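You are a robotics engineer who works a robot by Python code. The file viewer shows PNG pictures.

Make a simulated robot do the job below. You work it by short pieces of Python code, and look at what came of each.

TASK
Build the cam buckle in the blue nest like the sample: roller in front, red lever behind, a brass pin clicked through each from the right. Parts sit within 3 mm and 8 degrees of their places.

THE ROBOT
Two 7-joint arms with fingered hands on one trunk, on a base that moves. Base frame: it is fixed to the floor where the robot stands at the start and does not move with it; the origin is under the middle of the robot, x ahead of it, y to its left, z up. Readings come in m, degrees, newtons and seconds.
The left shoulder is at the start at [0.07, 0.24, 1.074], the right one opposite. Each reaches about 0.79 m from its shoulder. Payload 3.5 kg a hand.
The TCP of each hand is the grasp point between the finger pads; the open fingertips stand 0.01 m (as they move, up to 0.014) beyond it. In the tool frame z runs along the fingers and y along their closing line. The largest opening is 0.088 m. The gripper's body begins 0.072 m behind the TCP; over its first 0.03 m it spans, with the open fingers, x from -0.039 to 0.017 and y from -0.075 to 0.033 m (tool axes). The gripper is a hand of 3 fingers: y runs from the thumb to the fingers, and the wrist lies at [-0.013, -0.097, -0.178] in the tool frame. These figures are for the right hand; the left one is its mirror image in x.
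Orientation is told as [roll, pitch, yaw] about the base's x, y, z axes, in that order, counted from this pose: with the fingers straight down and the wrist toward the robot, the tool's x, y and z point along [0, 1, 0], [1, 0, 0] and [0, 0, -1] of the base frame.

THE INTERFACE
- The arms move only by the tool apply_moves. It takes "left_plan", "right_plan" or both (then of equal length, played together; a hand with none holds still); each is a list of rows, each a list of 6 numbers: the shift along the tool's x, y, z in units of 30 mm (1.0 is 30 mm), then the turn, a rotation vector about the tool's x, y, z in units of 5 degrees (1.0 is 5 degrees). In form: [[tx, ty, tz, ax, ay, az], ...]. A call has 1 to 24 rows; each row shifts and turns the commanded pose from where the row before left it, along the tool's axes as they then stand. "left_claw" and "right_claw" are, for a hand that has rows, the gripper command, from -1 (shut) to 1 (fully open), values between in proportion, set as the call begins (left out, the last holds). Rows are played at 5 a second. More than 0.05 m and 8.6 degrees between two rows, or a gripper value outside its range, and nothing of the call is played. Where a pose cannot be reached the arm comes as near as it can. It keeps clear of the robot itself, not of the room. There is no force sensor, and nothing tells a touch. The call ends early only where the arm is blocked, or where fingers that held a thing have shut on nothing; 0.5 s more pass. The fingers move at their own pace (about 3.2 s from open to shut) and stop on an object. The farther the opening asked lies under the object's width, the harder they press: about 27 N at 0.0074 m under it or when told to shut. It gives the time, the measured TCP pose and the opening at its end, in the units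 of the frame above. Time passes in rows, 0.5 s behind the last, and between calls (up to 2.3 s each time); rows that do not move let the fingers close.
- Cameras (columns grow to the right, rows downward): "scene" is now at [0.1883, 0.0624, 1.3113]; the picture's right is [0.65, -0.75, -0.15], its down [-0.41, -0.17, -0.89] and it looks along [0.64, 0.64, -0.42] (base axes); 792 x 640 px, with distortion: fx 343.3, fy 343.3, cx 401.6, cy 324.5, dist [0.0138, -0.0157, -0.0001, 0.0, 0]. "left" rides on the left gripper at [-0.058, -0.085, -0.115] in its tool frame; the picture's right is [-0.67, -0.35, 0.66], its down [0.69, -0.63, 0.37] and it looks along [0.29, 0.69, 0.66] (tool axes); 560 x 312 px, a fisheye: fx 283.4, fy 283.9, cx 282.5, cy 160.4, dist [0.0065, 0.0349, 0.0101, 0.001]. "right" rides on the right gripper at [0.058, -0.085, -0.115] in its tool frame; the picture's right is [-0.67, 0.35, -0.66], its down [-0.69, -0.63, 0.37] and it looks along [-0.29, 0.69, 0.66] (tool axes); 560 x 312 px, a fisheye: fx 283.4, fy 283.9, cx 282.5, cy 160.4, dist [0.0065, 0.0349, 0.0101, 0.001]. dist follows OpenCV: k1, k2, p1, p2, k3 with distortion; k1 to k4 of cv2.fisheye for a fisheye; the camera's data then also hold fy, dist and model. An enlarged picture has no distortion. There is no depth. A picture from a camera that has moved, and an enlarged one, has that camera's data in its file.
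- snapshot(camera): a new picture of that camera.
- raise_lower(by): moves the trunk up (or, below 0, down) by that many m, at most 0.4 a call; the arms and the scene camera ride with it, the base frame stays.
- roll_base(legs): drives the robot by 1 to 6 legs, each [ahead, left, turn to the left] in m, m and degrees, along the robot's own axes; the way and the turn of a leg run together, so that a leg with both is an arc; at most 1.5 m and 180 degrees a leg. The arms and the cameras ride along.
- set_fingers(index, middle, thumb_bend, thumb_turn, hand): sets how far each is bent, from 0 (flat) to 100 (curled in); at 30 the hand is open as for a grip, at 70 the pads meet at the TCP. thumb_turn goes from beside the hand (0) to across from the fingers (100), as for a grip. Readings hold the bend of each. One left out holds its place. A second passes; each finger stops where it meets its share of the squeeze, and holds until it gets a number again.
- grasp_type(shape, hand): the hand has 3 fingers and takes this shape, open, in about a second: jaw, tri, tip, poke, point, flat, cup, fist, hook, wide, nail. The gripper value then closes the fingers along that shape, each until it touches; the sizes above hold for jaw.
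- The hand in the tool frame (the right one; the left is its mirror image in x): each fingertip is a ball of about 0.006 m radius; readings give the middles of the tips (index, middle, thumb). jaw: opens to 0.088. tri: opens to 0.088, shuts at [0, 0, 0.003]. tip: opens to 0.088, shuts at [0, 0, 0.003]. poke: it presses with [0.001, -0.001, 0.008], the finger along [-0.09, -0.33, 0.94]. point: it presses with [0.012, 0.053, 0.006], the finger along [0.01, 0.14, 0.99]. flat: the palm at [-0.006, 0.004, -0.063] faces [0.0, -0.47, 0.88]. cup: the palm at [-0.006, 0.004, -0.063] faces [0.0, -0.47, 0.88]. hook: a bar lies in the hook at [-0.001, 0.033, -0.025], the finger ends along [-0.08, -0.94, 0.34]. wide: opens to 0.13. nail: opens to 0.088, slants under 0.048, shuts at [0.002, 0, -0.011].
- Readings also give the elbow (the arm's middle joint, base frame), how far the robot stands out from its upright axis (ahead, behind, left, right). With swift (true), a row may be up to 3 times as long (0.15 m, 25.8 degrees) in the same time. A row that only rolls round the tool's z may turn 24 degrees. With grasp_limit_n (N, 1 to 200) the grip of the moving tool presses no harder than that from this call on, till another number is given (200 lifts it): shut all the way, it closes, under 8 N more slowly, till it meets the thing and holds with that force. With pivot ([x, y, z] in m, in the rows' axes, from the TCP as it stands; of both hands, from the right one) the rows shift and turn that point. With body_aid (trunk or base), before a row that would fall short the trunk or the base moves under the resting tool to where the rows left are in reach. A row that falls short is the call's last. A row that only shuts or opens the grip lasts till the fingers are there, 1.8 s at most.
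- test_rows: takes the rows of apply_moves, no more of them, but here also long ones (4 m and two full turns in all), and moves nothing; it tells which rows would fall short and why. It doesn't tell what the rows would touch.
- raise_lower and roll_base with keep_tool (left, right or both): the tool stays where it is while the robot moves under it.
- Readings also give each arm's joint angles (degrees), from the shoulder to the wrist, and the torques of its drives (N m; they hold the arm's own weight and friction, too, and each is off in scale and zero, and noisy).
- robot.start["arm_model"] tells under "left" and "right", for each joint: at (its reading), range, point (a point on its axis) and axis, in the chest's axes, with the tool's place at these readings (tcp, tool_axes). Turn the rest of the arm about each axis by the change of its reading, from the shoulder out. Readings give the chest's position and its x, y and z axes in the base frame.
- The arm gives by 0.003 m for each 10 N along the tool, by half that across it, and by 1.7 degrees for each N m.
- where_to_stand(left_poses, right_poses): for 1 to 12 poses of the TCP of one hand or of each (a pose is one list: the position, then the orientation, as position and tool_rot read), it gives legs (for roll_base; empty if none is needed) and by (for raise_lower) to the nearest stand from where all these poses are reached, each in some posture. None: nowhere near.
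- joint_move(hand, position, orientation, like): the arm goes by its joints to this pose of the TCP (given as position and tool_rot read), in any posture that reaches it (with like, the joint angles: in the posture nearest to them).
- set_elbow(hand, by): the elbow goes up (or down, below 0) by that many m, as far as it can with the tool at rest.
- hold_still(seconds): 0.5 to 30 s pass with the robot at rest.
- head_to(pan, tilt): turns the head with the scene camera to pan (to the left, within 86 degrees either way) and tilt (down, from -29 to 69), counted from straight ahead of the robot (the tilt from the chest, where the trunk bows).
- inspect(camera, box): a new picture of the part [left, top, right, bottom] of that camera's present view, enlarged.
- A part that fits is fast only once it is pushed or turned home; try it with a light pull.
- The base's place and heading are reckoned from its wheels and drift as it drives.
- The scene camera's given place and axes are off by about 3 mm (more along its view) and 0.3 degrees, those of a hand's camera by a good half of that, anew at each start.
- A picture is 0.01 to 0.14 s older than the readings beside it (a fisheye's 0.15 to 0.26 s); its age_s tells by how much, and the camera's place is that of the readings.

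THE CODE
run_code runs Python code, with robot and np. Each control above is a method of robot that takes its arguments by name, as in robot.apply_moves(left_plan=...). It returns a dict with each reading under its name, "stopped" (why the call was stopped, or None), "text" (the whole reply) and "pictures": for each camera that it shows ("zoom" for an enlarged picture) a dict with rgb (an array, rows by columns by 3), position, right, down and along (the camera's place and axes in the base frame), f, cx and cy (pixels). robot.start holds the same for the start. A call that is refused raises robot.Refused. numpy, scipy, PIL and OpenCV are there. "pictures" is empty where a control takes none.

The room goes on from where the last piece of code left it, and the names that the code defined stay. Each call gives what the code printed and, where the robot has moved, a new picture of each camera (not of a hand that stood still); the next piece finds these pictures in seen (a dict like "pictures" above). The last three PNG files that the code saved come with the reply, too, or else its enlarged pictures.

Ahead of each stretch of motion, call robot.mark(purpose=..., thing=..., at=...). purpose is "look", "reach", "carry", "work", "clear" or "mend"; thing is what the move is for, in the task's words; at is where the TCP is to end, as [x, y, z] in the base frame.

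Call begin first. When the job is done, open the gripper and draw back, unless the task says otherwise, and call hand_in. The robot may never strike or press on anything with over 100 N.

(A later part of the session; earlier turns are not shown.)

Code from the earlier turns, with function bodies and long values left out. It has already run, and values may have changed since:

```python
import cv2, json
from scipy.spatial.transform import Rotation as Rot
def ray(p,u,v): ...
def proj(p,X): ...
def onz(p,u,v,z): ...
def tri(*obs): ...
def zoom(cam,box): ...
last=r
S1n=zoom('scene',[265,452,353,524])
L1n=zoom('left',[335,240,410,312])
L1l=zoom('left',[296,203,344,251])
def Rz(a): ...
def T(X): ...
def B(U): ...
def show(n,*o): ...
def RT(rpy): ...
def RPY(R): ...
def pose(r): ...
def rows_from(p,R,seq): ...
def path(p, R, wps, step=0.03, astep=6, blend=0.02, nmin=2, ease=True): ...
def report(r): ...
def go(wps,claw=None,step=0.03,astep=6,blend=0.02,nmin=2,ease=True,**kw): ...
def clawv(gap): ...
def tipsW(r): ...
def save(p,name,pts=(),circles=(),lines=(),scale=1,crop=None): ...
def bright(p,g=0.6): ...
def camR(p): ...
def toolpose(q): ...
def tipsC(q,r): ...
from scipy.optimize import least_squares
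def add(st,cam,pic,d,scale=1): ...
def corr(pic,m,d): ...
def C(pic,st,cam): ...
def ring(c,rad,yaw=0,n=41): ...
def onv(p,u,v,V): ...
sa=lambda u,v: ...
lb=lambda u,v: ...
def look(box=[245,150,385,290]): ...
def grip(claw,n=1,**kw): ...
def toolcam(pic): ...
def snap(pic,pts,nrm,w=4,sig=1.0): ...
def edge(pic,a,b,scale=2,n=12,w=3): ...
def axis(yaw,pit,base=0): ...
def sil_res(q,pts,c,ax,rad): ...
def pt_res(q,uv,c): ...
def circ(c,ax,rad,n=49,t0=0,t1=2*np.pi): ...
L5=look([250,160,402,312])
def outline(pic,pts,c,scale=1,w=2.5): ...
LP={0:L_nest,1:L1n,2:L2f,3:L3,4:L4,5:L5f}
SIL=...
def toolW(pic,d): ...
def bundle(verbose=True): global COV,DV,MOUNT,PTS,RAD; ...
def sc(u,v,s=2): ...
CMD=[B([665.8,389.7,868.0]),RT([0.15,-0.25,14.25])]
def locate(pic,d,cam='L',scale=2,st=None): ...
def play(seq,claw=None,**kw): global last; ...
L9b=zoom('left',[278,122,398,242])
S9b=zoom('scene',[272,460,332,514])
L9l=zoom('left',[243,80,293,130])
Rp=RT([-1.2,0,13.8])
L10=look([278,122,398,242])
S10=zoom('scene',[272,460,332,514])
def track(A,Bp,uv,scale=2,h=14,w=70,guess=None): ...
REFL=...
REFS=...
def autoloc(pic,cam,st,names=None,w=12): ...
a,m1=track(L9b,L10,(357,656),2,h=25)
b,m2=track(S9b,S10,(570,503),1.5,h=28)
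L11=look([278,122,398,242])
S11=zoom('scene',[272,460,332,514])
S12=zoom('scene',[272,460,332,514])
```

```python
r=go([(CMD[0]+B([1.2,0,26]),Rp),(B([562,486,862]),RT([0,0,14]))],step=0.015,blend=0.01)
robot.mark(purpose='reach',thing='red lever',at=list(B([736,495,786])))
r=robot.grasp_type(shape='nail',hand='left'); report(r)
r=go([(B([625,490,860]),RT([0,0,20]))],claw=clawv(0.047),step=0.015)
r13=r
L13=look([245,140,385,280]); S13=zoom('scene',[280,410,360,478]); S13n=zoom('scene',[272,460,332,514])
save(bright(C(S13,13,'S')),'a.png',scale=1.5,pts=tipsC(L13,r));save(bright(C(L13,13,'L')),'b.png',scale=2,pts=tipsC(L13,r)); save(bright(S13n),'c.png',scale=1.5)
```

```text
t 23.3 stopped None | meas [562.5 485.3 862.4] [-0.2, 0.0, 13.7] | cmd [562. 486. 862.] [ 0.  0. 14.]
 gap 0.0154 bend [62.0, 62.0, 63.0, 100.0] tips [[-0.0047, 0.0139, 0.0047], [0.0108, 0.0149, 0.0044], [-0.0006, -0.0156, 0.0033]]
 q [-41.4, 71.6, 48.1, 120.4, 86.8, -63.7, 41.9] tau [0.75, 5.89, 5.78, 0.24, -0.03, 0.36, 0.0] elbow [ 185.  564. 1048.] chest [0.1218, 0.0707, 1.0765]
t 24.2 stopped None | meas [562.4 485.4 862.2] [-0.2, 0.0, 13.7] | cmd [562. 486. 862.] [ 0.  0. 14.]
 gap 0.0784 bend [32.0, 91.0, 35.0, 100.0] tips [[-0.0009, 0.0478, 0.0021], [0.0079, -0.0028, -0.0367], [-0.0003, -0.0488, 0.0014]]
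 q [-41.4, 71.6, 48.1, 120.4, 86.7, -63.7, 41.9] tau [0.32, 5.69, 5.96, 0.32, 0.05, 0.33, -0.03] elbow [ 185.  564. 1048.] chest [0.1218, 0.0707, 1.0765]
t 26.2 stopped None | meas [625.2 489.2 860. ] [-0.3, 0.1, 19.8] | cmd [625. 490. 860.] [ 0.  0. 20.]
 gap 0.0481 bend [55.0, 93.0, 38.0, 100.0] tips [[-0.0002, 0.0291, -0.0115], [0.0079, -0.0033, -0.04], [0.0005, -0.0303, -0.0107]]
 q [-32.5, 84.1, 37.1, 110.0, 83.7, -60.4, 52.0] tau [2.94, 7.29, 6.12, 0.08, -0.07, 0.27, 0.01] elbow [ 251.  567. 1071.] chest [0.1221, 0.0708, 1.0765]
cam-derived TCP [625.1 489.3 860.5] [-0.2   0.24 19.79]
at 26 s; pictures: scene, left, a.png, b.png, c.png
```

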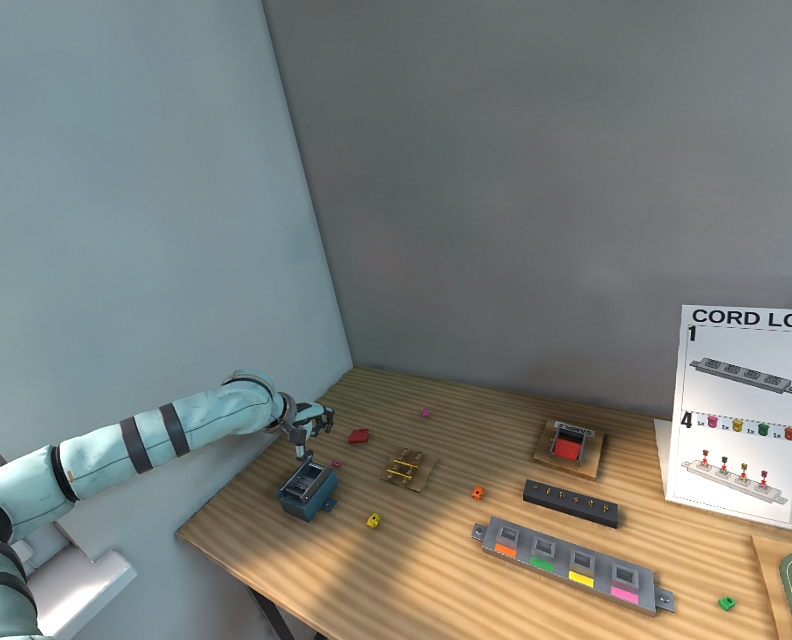

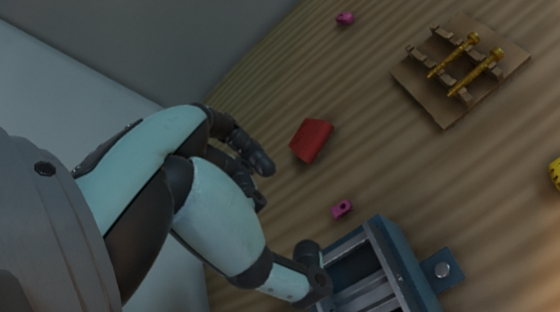

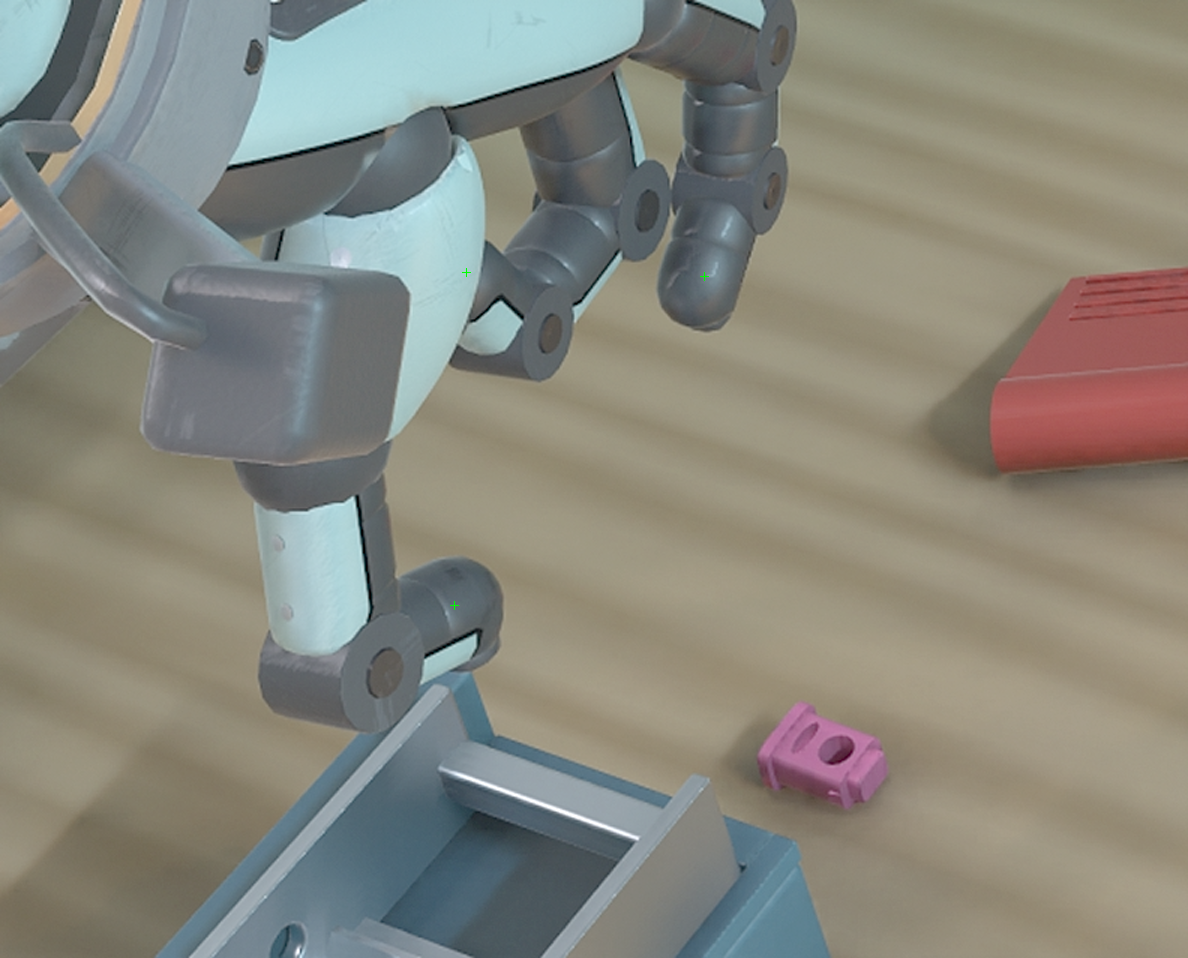

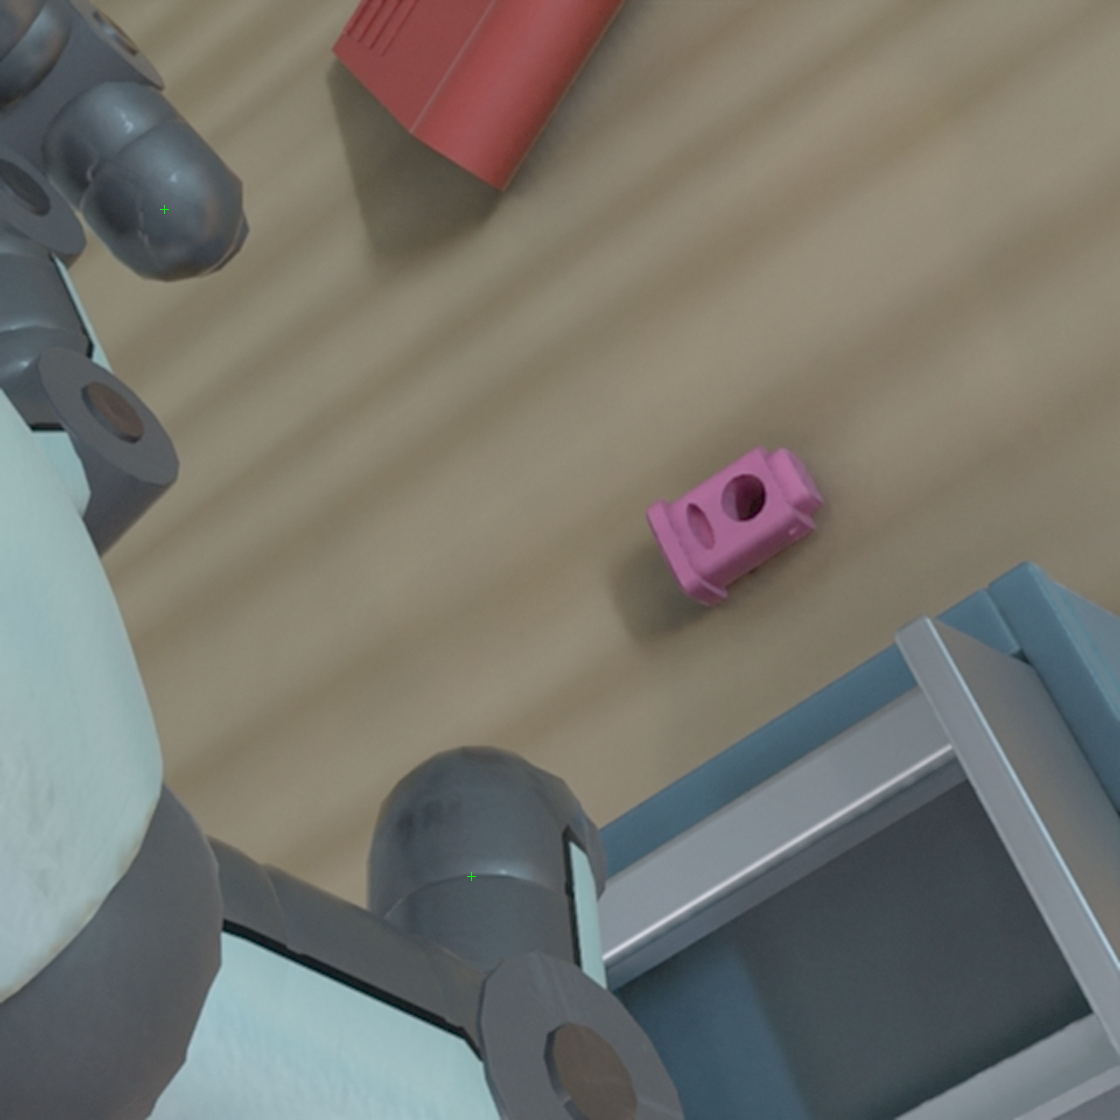

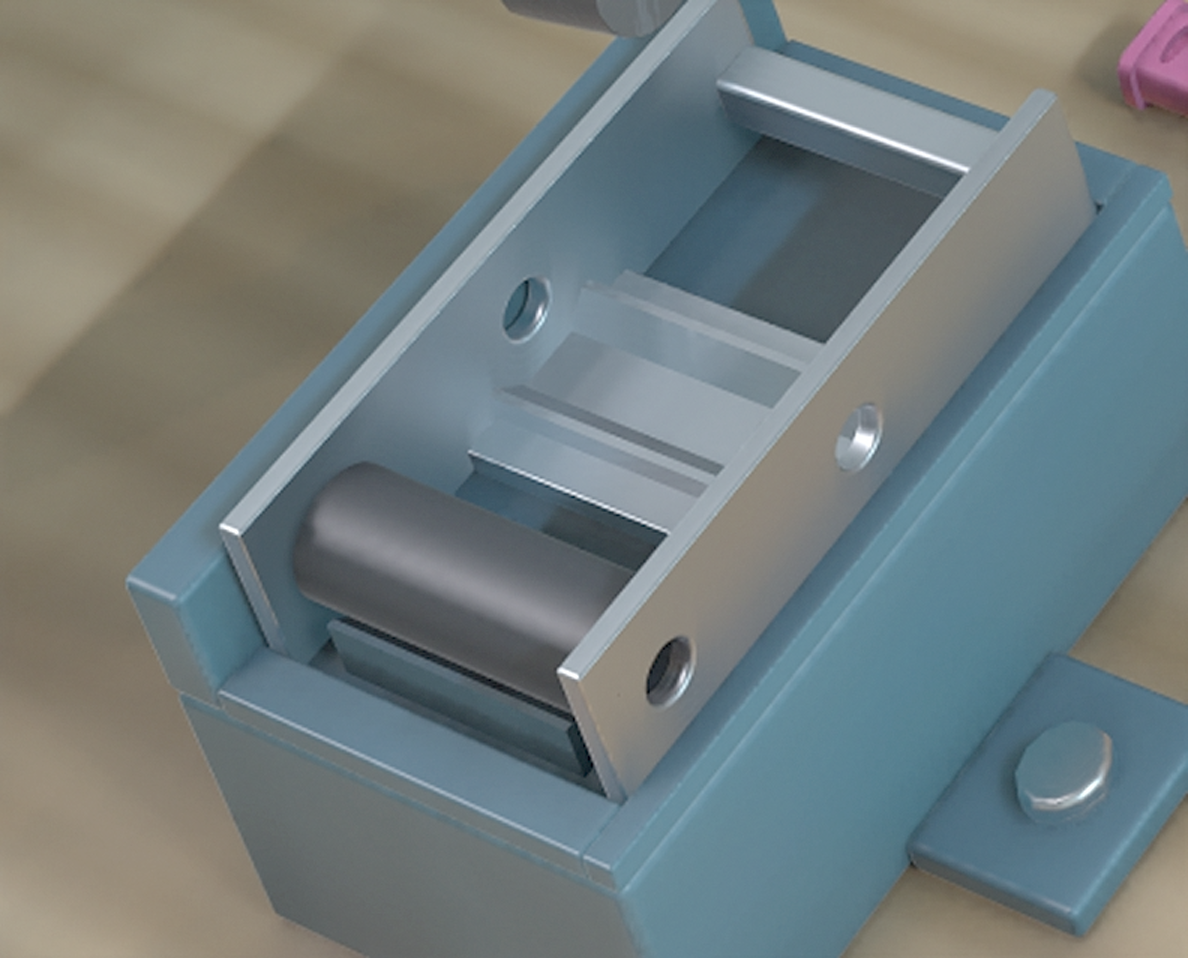

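```python
L13l=zoom('left',[281,111,341,171]); S13l=zoom('scene',[335,418,383,457]); S13f=zoom('scene',[290,418,340,462])
save(bright(L13l),'a.png',scale=2);save(bright(S13l),'b.png',scale=1.5);save(bright(S13f,.5),'c.png',scale=1.5)
```

```text
at 26 s; pictures: a.png, b.png, c.png
```

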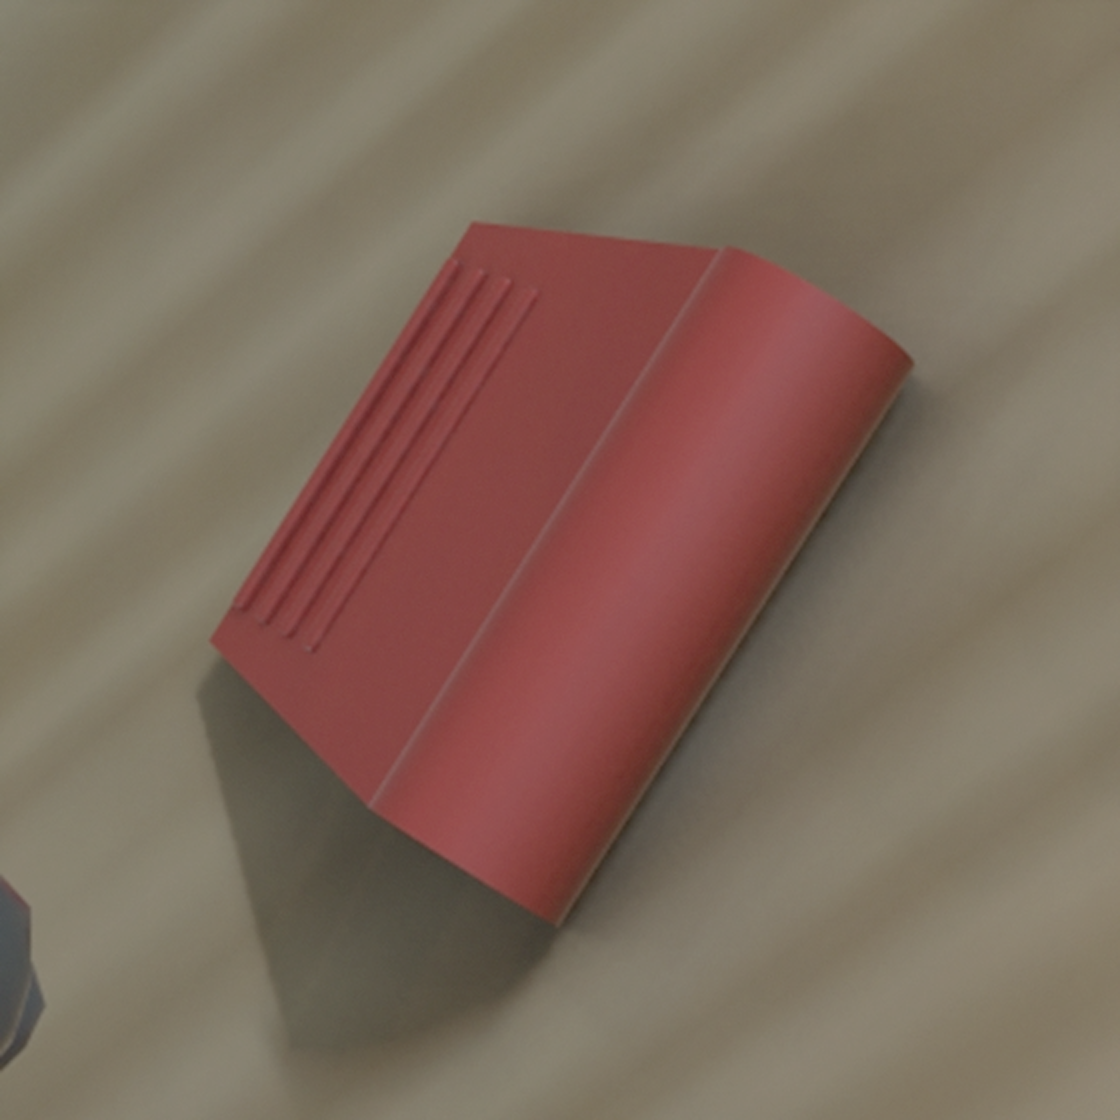

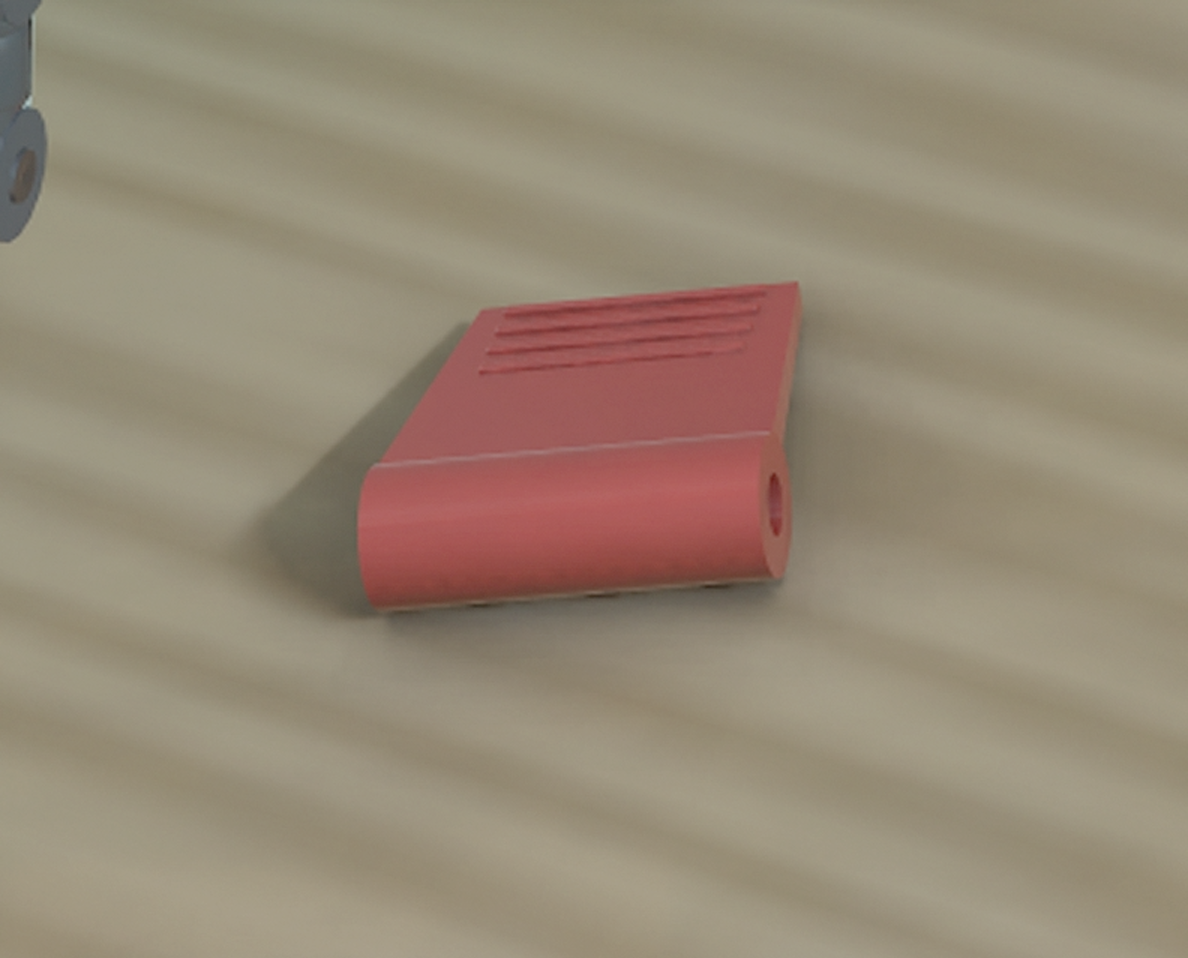

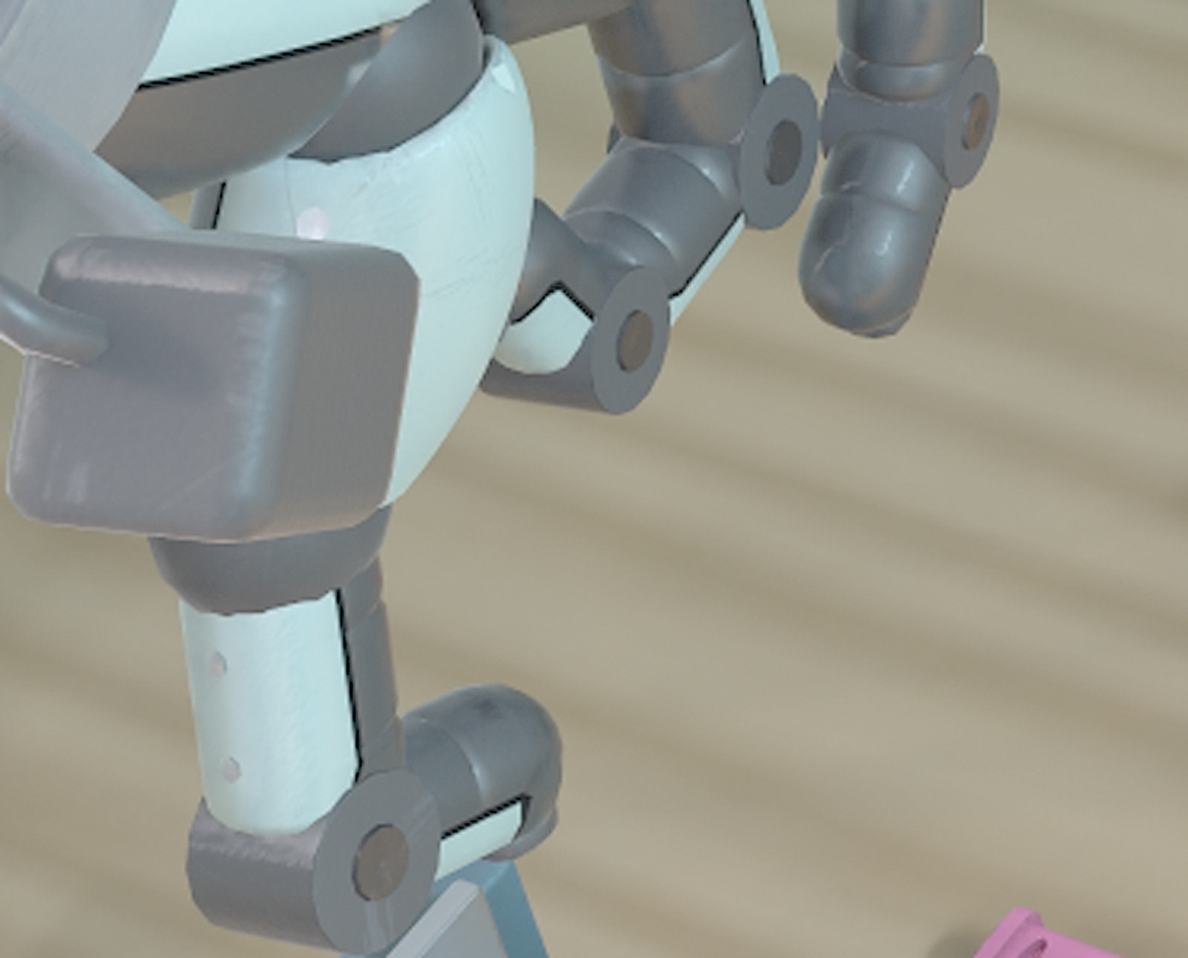

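```python
add(13,'L',L13l,dict(ltR=(472,223),ltL=(210,640),lrR=(722,249),lrL=(370,803)),2)
add(13,'L',L13,dict(wRr=(929,617),wRri=(896,637),nrr=(1030,561),pink=(744,497),cap13=(592,1078),capi13=(117,36),capm13=(114,411)),2)
add(13,'S',S13l,dict(ltR=(797,282),ltL=(481,310),lrR=(771,433),lrL=(381,465)),1.5)
add(13,'S',S13,dict(wRr=(708,780),wRri=(693,775),nrr=(798,843),pink=(835,750),hLr=(288,945)),1.5)
add(13,'S',S13n,dict(hRf=(670,671),hRr=(859,437),hLr=(527,310),bolt=(1063,766),nLf=(127,579)),1.5)
add(13,'S',S13f,dict(cap13=(383,863),capi13=(977,121),capm13=(635,341)),1.5)
add(1,'S',S1n,dict(pink=(644,105)));add(1,'L',L1n,dict(pink=(168,214)),2.2);add(5,'L',L5,dict(pink=(215,1090)),2)
LP[13]=L13
bundle(False)
for n in ('ltR','ltL','lrR','lrL','pink','nbfr','hRf','hRr','hLr','wRr','p1','a1','kfl'): print(n,np.round(T(PTS[n]),1))
p,R=toolW(L13,DV[(13,'L')]); print('TCP',T(p))
for n in ('cap13','capi13','capm13'): print(n,np.round(R.T@(PTS[n]-p)*1000,1))
for st,ns in ((9,('cap9','capi9')),(0,('cap0',))):
    p_,R_=toolW(LP[st],DV[(st,'L')])
    for n in ns: print(n,np.round(R_.T@(PTS[n]-p_)*1000,1))
X,e=tri((C(S13f,13,'S'),*sc(492,755,1.5)),(C(L13,13,'L'),*sc(477,855)));print('thumb',R.T@(X-p)*1000,e)
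X,e=tri((C(S13f,13,'S'),*sc(861,270,1.5)),(C(L13,13,'L'),*sc(168,207)));print('index',R.T@(X-p)*1000,e)
qa=C(L13l,13,'L');qb=C(S13l,13,'S');qc=C(L9l,9,'L');qd=C(L1l,1,'L')
# barrel: bore centres and front silhouettes
ea=edge(L13l,(568,915),(905,375));ec=edge(L9l,(570,843),(808,388),w=1.5);ed=edge(L1l,(316,368),(360,218),1,w=2)
def lev(x):
    ax=axis(x[3],0,103.2);c=B(x[:3]);h=x[5]/2e3
    root=(PTS['lrR']+PTS['lrL'])/2
    return np.r_[sil_res(qa,ea,c,ax,x[4]/1e3)/.3,sil_res(qc,ec,c,ax,x[4]/1e3)/.5,sil_res(qd,ed,c,ax,x[4]/1e3)/.6,pt_res(qb,sc(775,504,1.5),c-ax*h)/.2,pt_res(qc,sc(478,819),c+ax*h)/.15,(root-c)@ax*1e3/.2,(x[5]-40.6)/.5]
s=least_squares(lev,[722,488,787,25,6.5,40.5],loss='soft_l1');print(s.x,np.std(s.fun));xl=s.x
ax=axis(xl[3],0,103.2);c=B(xl[:3]);fw=axis(xl[3],0,13.2)
for n in ('ltR','ltL','lrR','lrL'): d=(PTS[n]-c)*1000;print(n,d@fw,d@ax,d[2])
ls=[circ(c+ax*t*xl[5]/2e3,ax,xl[4]/1e3) for t in(-1,1)]
save(bright(qb),'a.png',scale=1.5,lines=ls);save(bright(qc),'b.png',scale=2,lines=ls)
Ssm=zoom('scene',[545,425,595,465]);save(bright(Ssm,.7),'c.png',scale=1.5)
```

```text
outlier (0, 'S') tfr [-1.0266  3.1944]
outlier (1, 'L') a1 [-2.6212  0.4713]
outlier (1, 'L') b2 [ 0.441 -2.859]
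outlier (5, 'S') capi5 [ 0.3927 -3.1927]
outlier (9, 'L') tfr [-1.4942 -2.5782]
rms 0.6923992938487696 {'S': array([-1.1559, -1.6408,  0.8442,  0.0278,  0.1534, -0.0111]), 'L': array([-0.3381,  1.2515,  1.8441, -0.0511, -0.116 , -0.1117])} [5.9518 5.5639 6.9081] sd [1.1922 1.1253 1.2764 0.0986 0.1112 0.1083 0.3509 0.3726 0.7739 0.0941 0.0973 0.1158]
ltR [761.  486.9 782.5]
ltL [746.7 518.  782.5]
lrR [733.7 470.8 791.4]
lrL [716.8 507.7 791.3]
pink [650.3 491.7 787. ]
nbfr [529.7 463.  780.5]
hRf [544.1 466.7 824.9]
hRr [572.1 466.5 824.9]
hLr [572.3 511.6 825. ]
wRr [607.8 466.6 834.5]
p1 [662.3 378.1 797.7]
a1 [649.5 340.  795.7]
kfl [650.6 394.5 785.5]
TCP [623.7832 490.4588 860.4701]
cap13 [ -5.1 -46.8 -18.3]
capi13 [ -4.7  44.5 -14.8]
capm13 [  2.2   3.8 -25.1]
cap9 [ -7.  -20.4 -13.4]
capi9 [-12.6  16.8  -7.8]
cap0 [ -9.1 -45.  -16.1]
thumb [ -0.9001 -29.3586 -11.0906] [0.46, 0.46]
index [ -0.1941  29.7543 -10.3811] [0.31, 0.31]
[721.4645 487.5333 785.8824  24.6848   7.101   40.5387] 0.41219419146390157
ltR 35.703564312232 -17.079822431092705 -3.3781344936071322
ltL 35.65612002149365 17.094149820284574 -3.3624770497752143
lrR 4.145367925445681 -20.371711133754825 5.491127805430263
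lrL 4.2143908217610075 20.221449276124407 5.419808831595985
at 26 s; pictures: a.png, b.png, c.png
```

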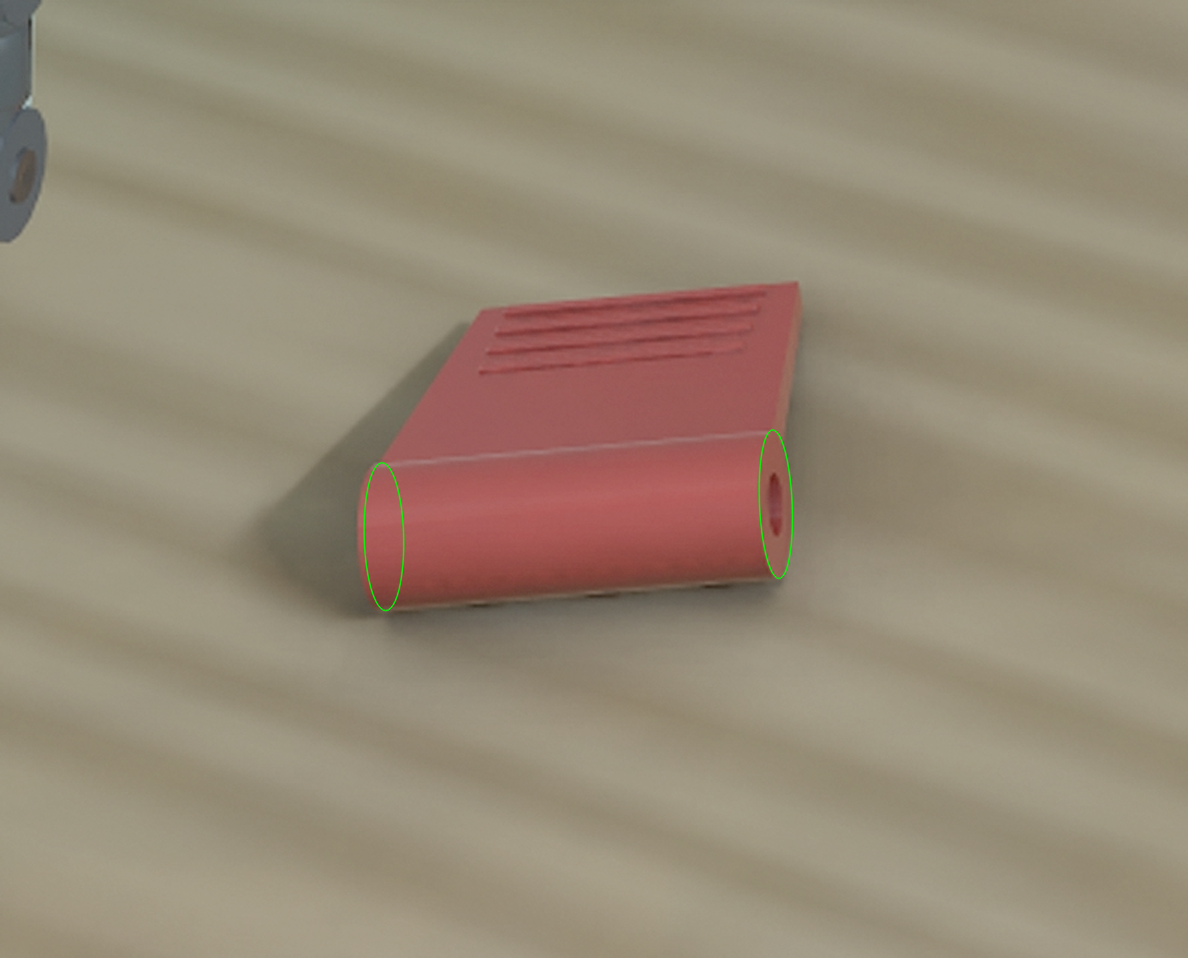

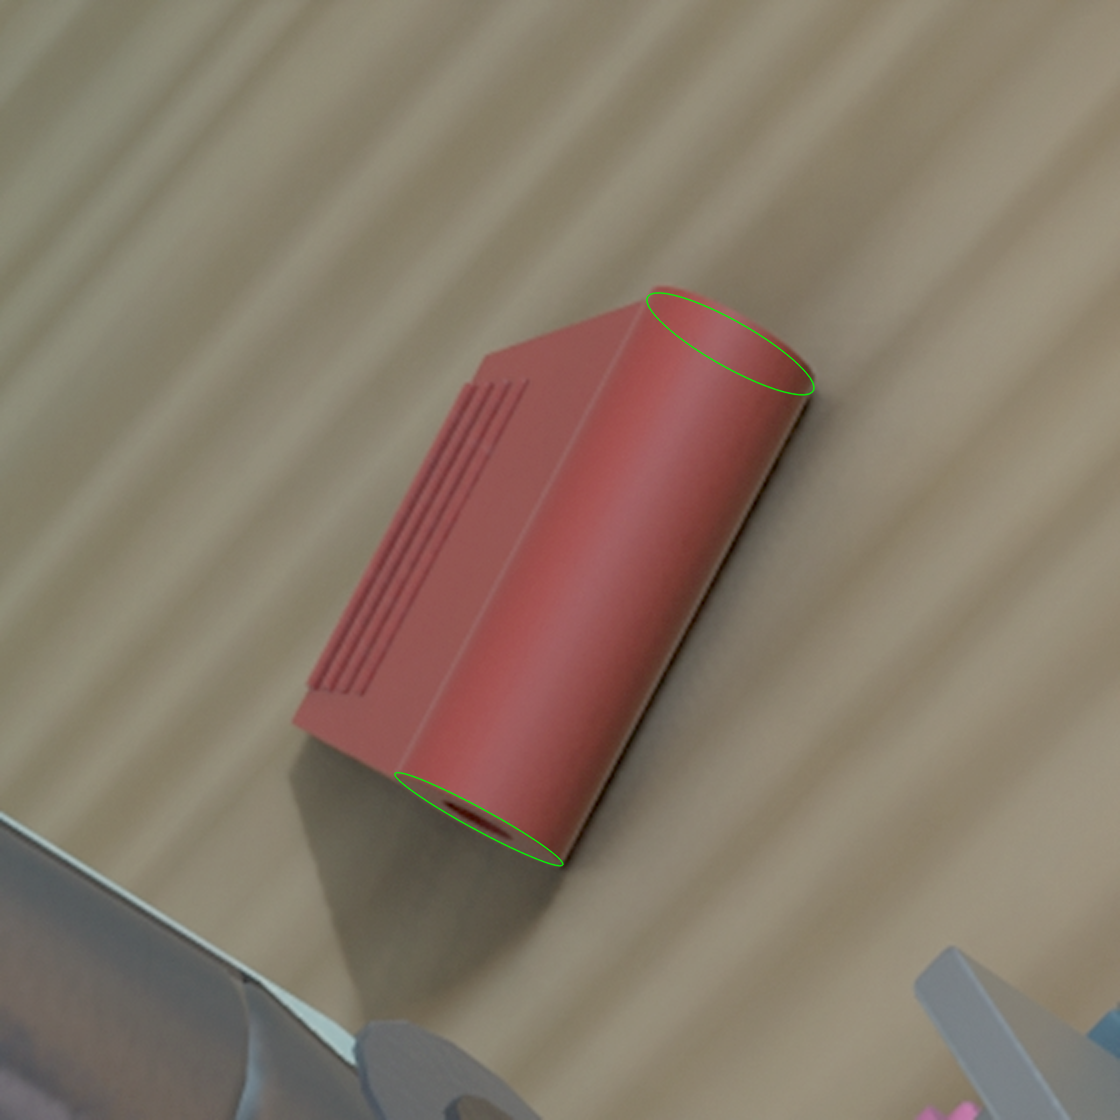

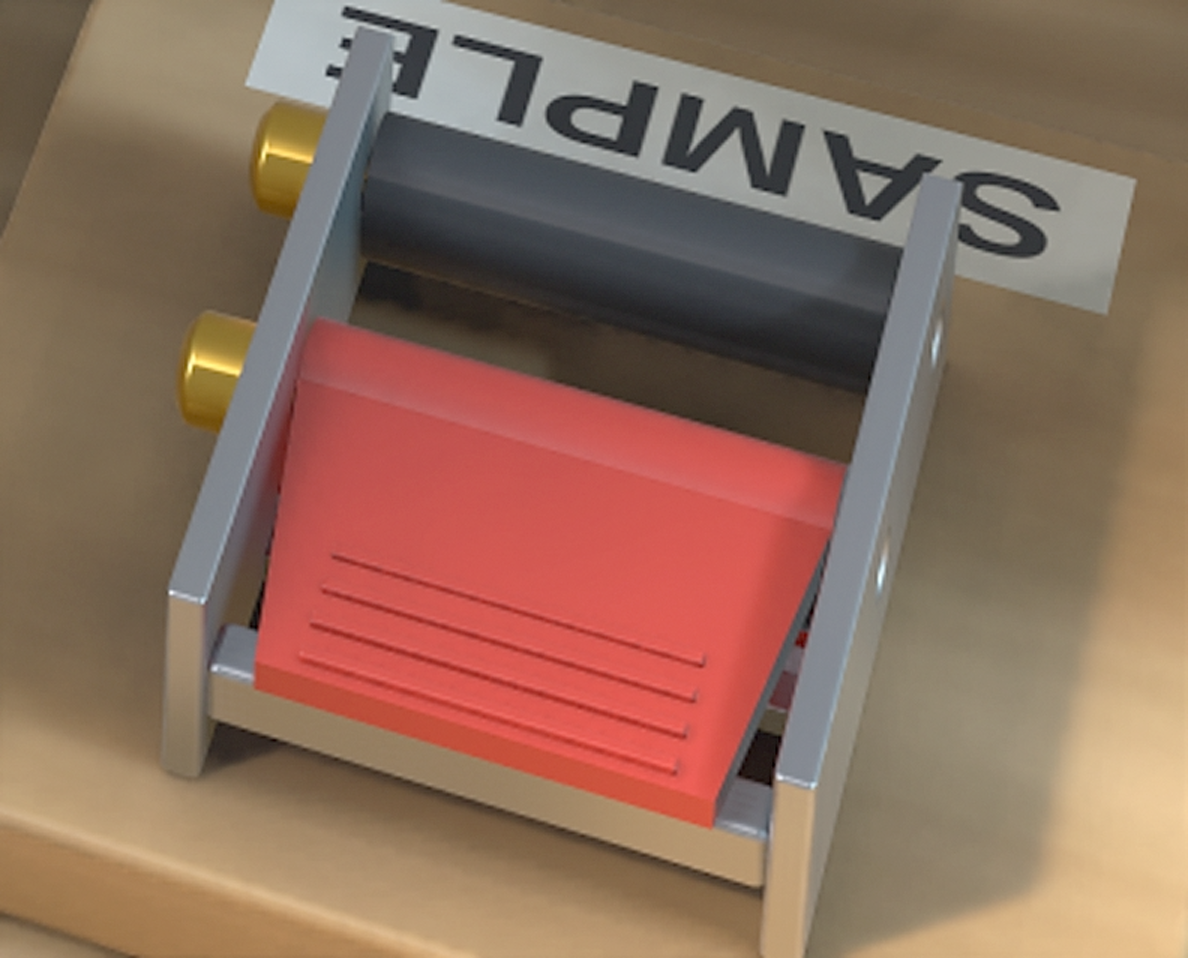

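```python
yl=xl[3]+103.2
Rl=RT([0,0,yl]); print(yl)
g=c+fw*0.0025; print(T(g))
seq=path(CMD[0],CMD[1],[(B([715,487,840]),RT([0,0,yl-8])),(B([*T(g)[:2],805]),Rl)],step=0.03,astep=8,blend=0.02)
print(len(seq))
seq2=seq+[(B([*T(g)[:2],779]),Rl),(B([*T(g)[:2],850]),Rl),(B([574,491,850]),RT([0,0,103])),(B([574,491,828]),RT([-12,0,103]))]
t=robot.test_rows(left_plan=rows_from(*CMD,seq2)); print(t['text'])
```

```text
127.88481231397137
[723.7361 488.5774 785.8824]
16
every row is in reach
left fingertips at the last pose, as now bent (base frame): [[0.438, 0.637, 0.838], [0.431, 0.603, 0.865], [0.451, 0.579, 0.838]]
at 26 s; pictures: scene
```

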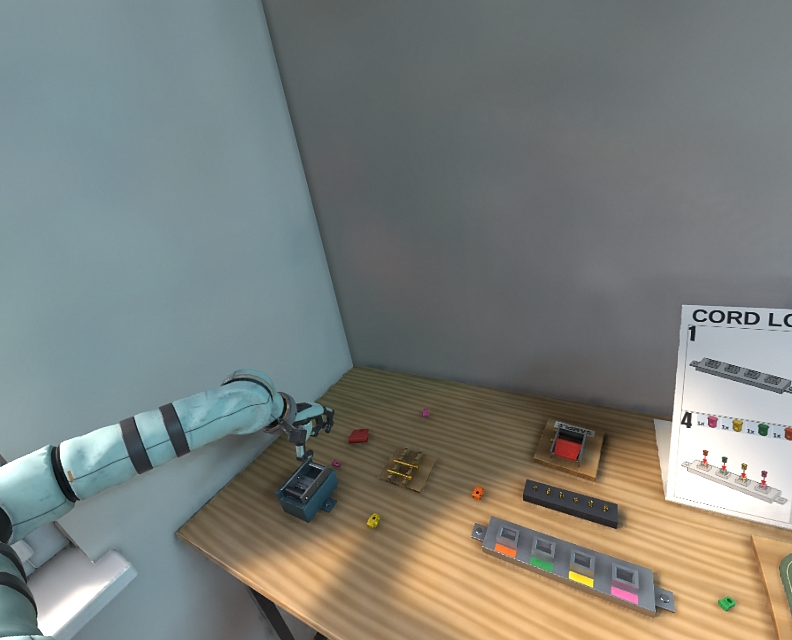

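```python
robot.mark(purpose='reach',thing='red lever',at=list(B([*T(g)[:2],780])))
r=go([(B([718,487,838]),RT([0,0,yl-5])),(B([*T(g)[:2],793]),Rl)],step=0.03,astep=8.3,blend=0.02)
r14=r
L14=look([245,150,385,290]); S14=zoom('scene',[335,412,391,457])
LV=('ltR','ltL','lrR','lrL')
save(bright(C(S14,14,'S')),'a.png',scale=1.5,pts=list(tipsC(L14,r))+[PTS[n] for n in LV]);save(bright(C(L14,14,'L')),'b.png',scale=2,pts=list(tipsC(L14,r))+[PTS[n] for n in LV],lines=ls)
```

```text
t 31.5 stopped None | meas [722.8 489.  791.8] [-0.1, -0.2, 127.8] | cmd [723.7 488.6 793. ] [  0.    0.  127.9]
 gap 0.0481 bend [55.0, 93.0, 38.0, 100.0] tips [[-0.0002, 0.0291, -0.0115], [0.0079, -0.0033, -0.04], [0.0005, -0.0303, -0.0107]]
 q [63.4, 19.4, 56.4, 62.0, -20.6, -125.6, 119.9] tau [12.85, 6.27, -2.65, 4.28, -0.12, 0.04, -0.06] elbow [500. 267. 910.] chest [0.1241, 0.0699, 1.0787]
cam-derived TCP [722.4 488.3 794. ] [ -0.1   -0.24 127.87]
at 31 s; pictures: scene, left, a.png, b.png
```

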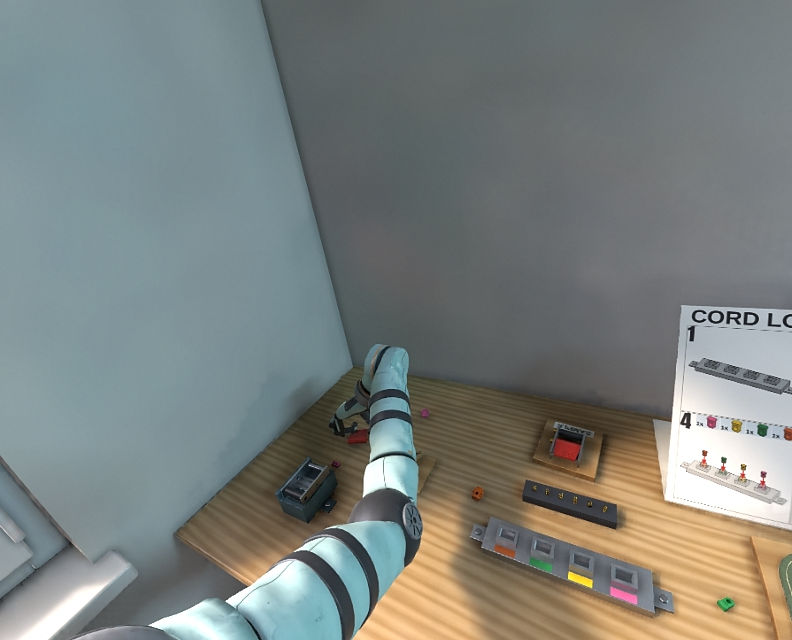

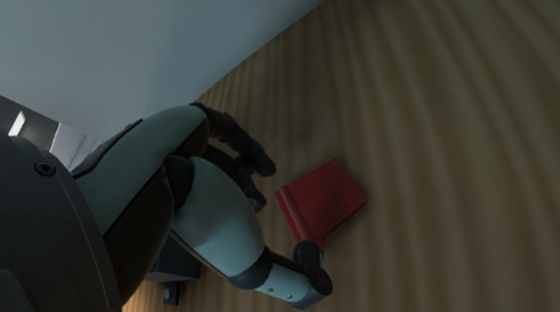

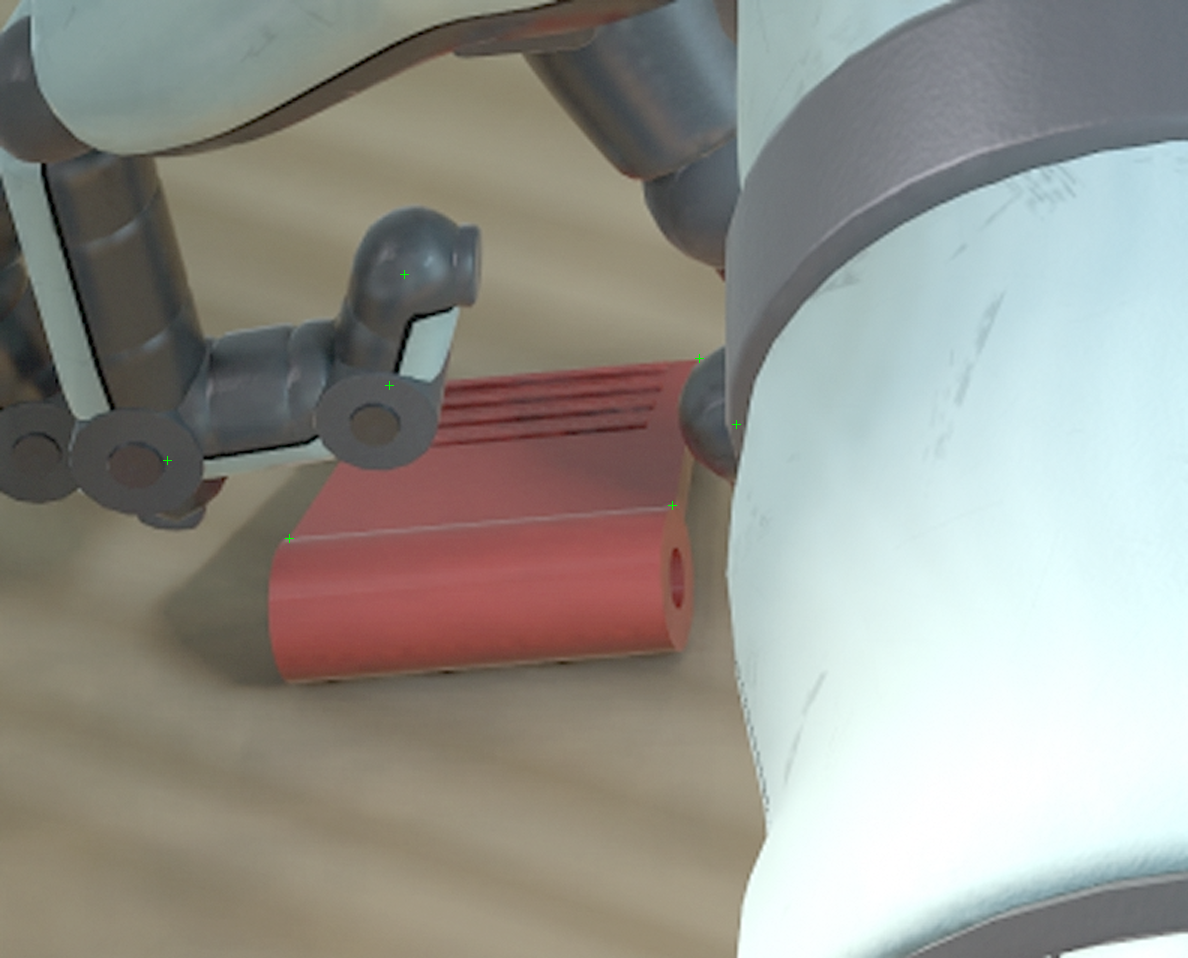

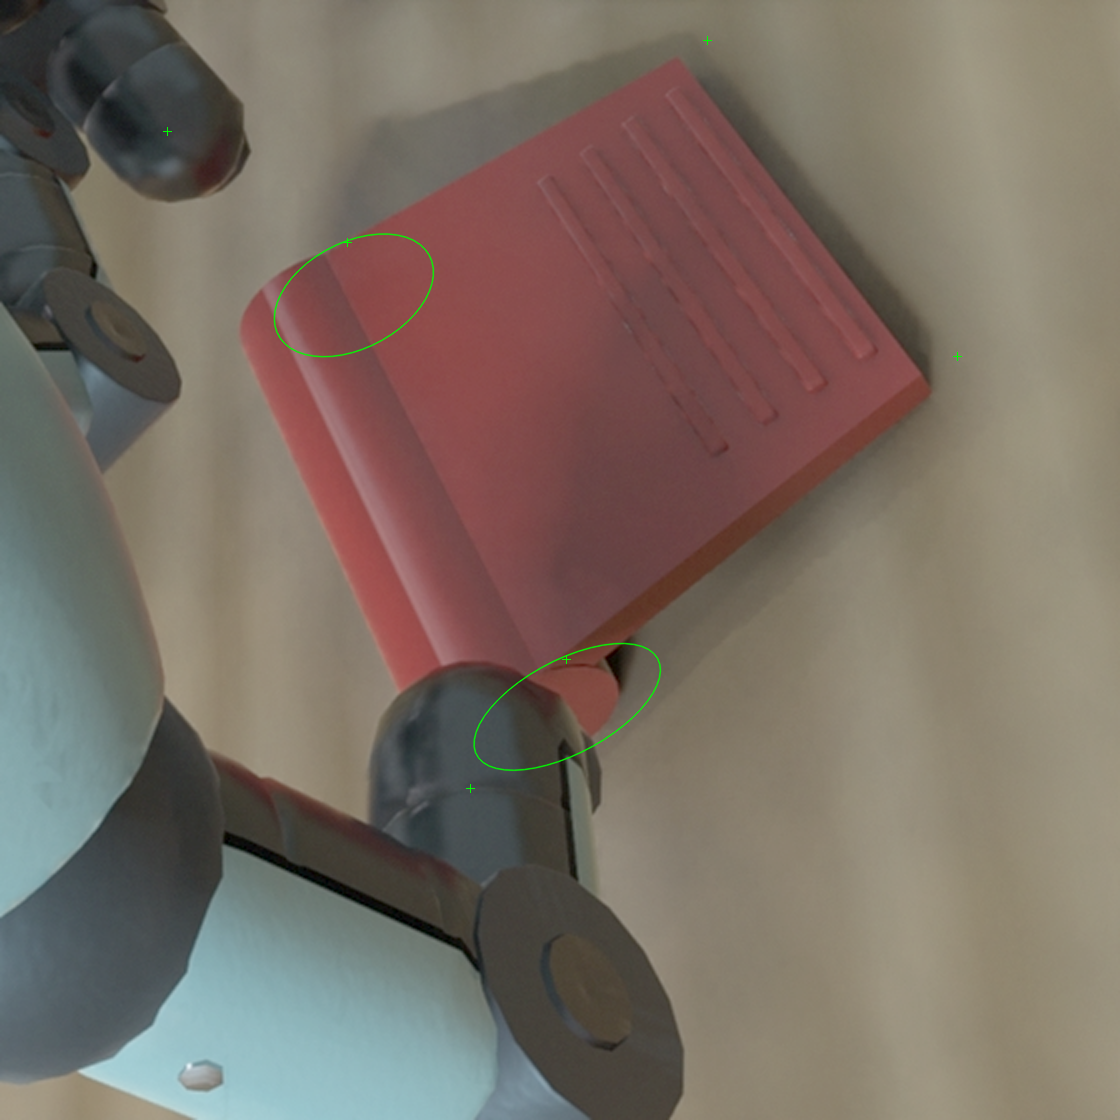

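```python
add(14,'L',L14,dict(ltL=(680,57),ltR=(921,375),lrL=(324,253)),2)
add(14,'S',S14,dict(ltR=(701,360),lrR=(672,506),lrL=(291,539)),1.5)
LP[14]=L14
t13=np.array(r13['left_fingertips'])
SIL+=[(13,'L',L13,0,t13[0],outline(L13,[(112,252),(135,273),(165,281),(195,277)],(165,208),2)),
(13,'L',L13,2,t13[2],outline(L13,[(370,850),(385,798),(425,760),(470,746),(520,757),(560,782)],(477,860),2)),
(13,'S',S13f,0,t13[0],outline(S13f,[(799,270),(808,305),(835,330),(922,285)],(861,270),1.5)),
(13,'S',S13f,2,t13[2],outline(S13f,[(470,686),(505,684),(540,700),(560,735),(561,770)],(492,755),1.5)),
(14,'S',S14,2,t13[2],outline(S14,[(688,385),(679,415),(687,445),(712,470)],(740,418),1.5)),
(14,'S',S14,1,t13[1],outline(S14,[(362,242),(385,215),(415,206),(442,215)],(410,262),1.5))]
bundle(False)
for n in ('ltR','ltL','lrR','lrL','pink','nbfr','hRf','hRr','hLr','wRr','p1','a1','kfl'): print(n,np.round(T(PTS[n]),1))
p,R=toolW(L14,DV[(14,'L')]); print('TCP',T(p),RPY(R),DV[(14,'L')])
qa=C(L13l,13,'L');qb=C(S13l,13,'S');qc=C(L9l,9,'L');qd=C(L1l,1,'L');qe=C(L14,14,'L');qf=C(S14,14,'S')
ee=edge(L14,(246,355),(392,676))
s=least_squares(lambda x:np.r_[lev(x),sil_res(qe,ee,B(x[:3]),axis(x[3],0,103.2),x[4]/1e3)/.2,pt_res(qf,sc(677,578,1.5),B(x[:3])-axis(x[3],0,103.2)*x[5]/2e3)/.2],xl,loss='soft_l1');print(s.x,np.std(s.fun));xl=s.x
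ax=axis(xl[3],0,103.2);c=B(xl[:3]);fw=axis(xl[3],0,13.2)
for n in LV: d=(PTS[n]-c)*1000;print(n,np.round([d@fw,d@ax,d[2]],1))
for t in t13: d=(p+R@t-c)*1000;print('tip',np.round([d@fw,d@ax,d[2]],1))
ls=[circ(c+ax*t*.0205,ax,xl[4]/1e3) for t in(-1,1)]
save(bright(qe),'a.png',scale=2,lines=ls)
# arm model
AM=robot.start['arm_model']['left']
def fk(q,r=None):
    r=r or last
    Rc=np.array(r['chest axes']).T;pc=np.array(r['chest position'])
    R=np.eye(3);t=np.zeros(3);pts=[]
    for i in range(7):
        P=np.array(AM['point'][i]);a=np.array(AM['axis'][i]);a/=np.linalg.norm(a)
        pts.append(pc+Rc@(R@P+t))
        Ri=Rot.from_rotvec(a*np.radians(q[i]-AM['at'][i])).as_matrix()
        t=t+R@(P-Ri@P);R=R@Ri
    return pc+Rc@(R@np.array(AM['tcp'])+t),Rc@R@np.array(AM['tool_axes']).T,np.array(pts)
pp,RR_,pts=fk(last['left_joint angles']);print(T(pp),RPY(RR_));print(np.round([T(x) for x in pts]))
```

```text
outlier (0, 'S') tfr [-1.0486  3.1301]
outlier (1, 'L') a1 [-2.7151  0.5103]
outlier (1, 'L') b2 [ 0.3831 -2.8484]
outlier (5, 'S') capi5 [ 0.4065 -3.4365]
outlier (9, 'L') tfr [-1.5083 -2.5274]
rms 0.6941855735885594 {'S': array([-1.4014, -2.3246,  0.6734, -0.0271,  0.1477, -0.0003]), 'L': array([-0.8523,  1.3168,  1.0345, -0.0412, -0.026 , -0.142 ])} [5.857  5.6032 6.7758] sd [1.1333 1.0922 1.1723 0.0929 0.1043 0.1012 0.2762 0.3104 0.4844 0.0914 0.0902 0.1082]
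ltR [759.7 486.3 783.5]
ltL [745.5 517.3 783.5]
lrR [732.5 470.3 792.4]
lrL [715.7 507.1 792.3]
pink [649.3 491.3 787.8]
nbfr [528.9 462.7 781.4]
hRf [543.4 466.4 825.7]
hRr [571.4 466.2 825.7]
hLr [571.5 511.2 825.8]
wRr [607.  466.3 835.3]
p1 [661.5 377.8 798.5]
a1 [648.6 339.8 796.5]
kfl [649.7 394.2 786.4]
TCP [723.4099 488.4551 794.2269] [ -0.1602  -0.2457 127.8998] [ 0.8875  0.4102  0.3231  0.0395 -0.0482  0.0345]
[719.5429 486.6159 787.5122  24.836    6.9609  40.7526] 0.46616381944857926
ltR [ 36.3 -17.2  -4. ]
ltL [36.4 17.  -4. ]
lrR [  4.9 -20.3   4.9]
lrL [ 5.1 20.2  4.8]
tip [ 4.5 29.1 18.3]
tip [-3.7 -3.4 46.7]
tip [  3.7 -30.3  17.3]
[721.7874 489.9448 796.3785] [ -0.2518  -0.137  127.8634]
[[ 212.  199. 1071.]
 [ 246.  257. 1077.]
 [ 318.  256. 1022.]
 [ 500.  269.  913.]
 [ 589.  304.  916.]
 [ 750.  396.  974.]
 [ 736.  426.  930.]]
at 31 s; pictures: a.png
```

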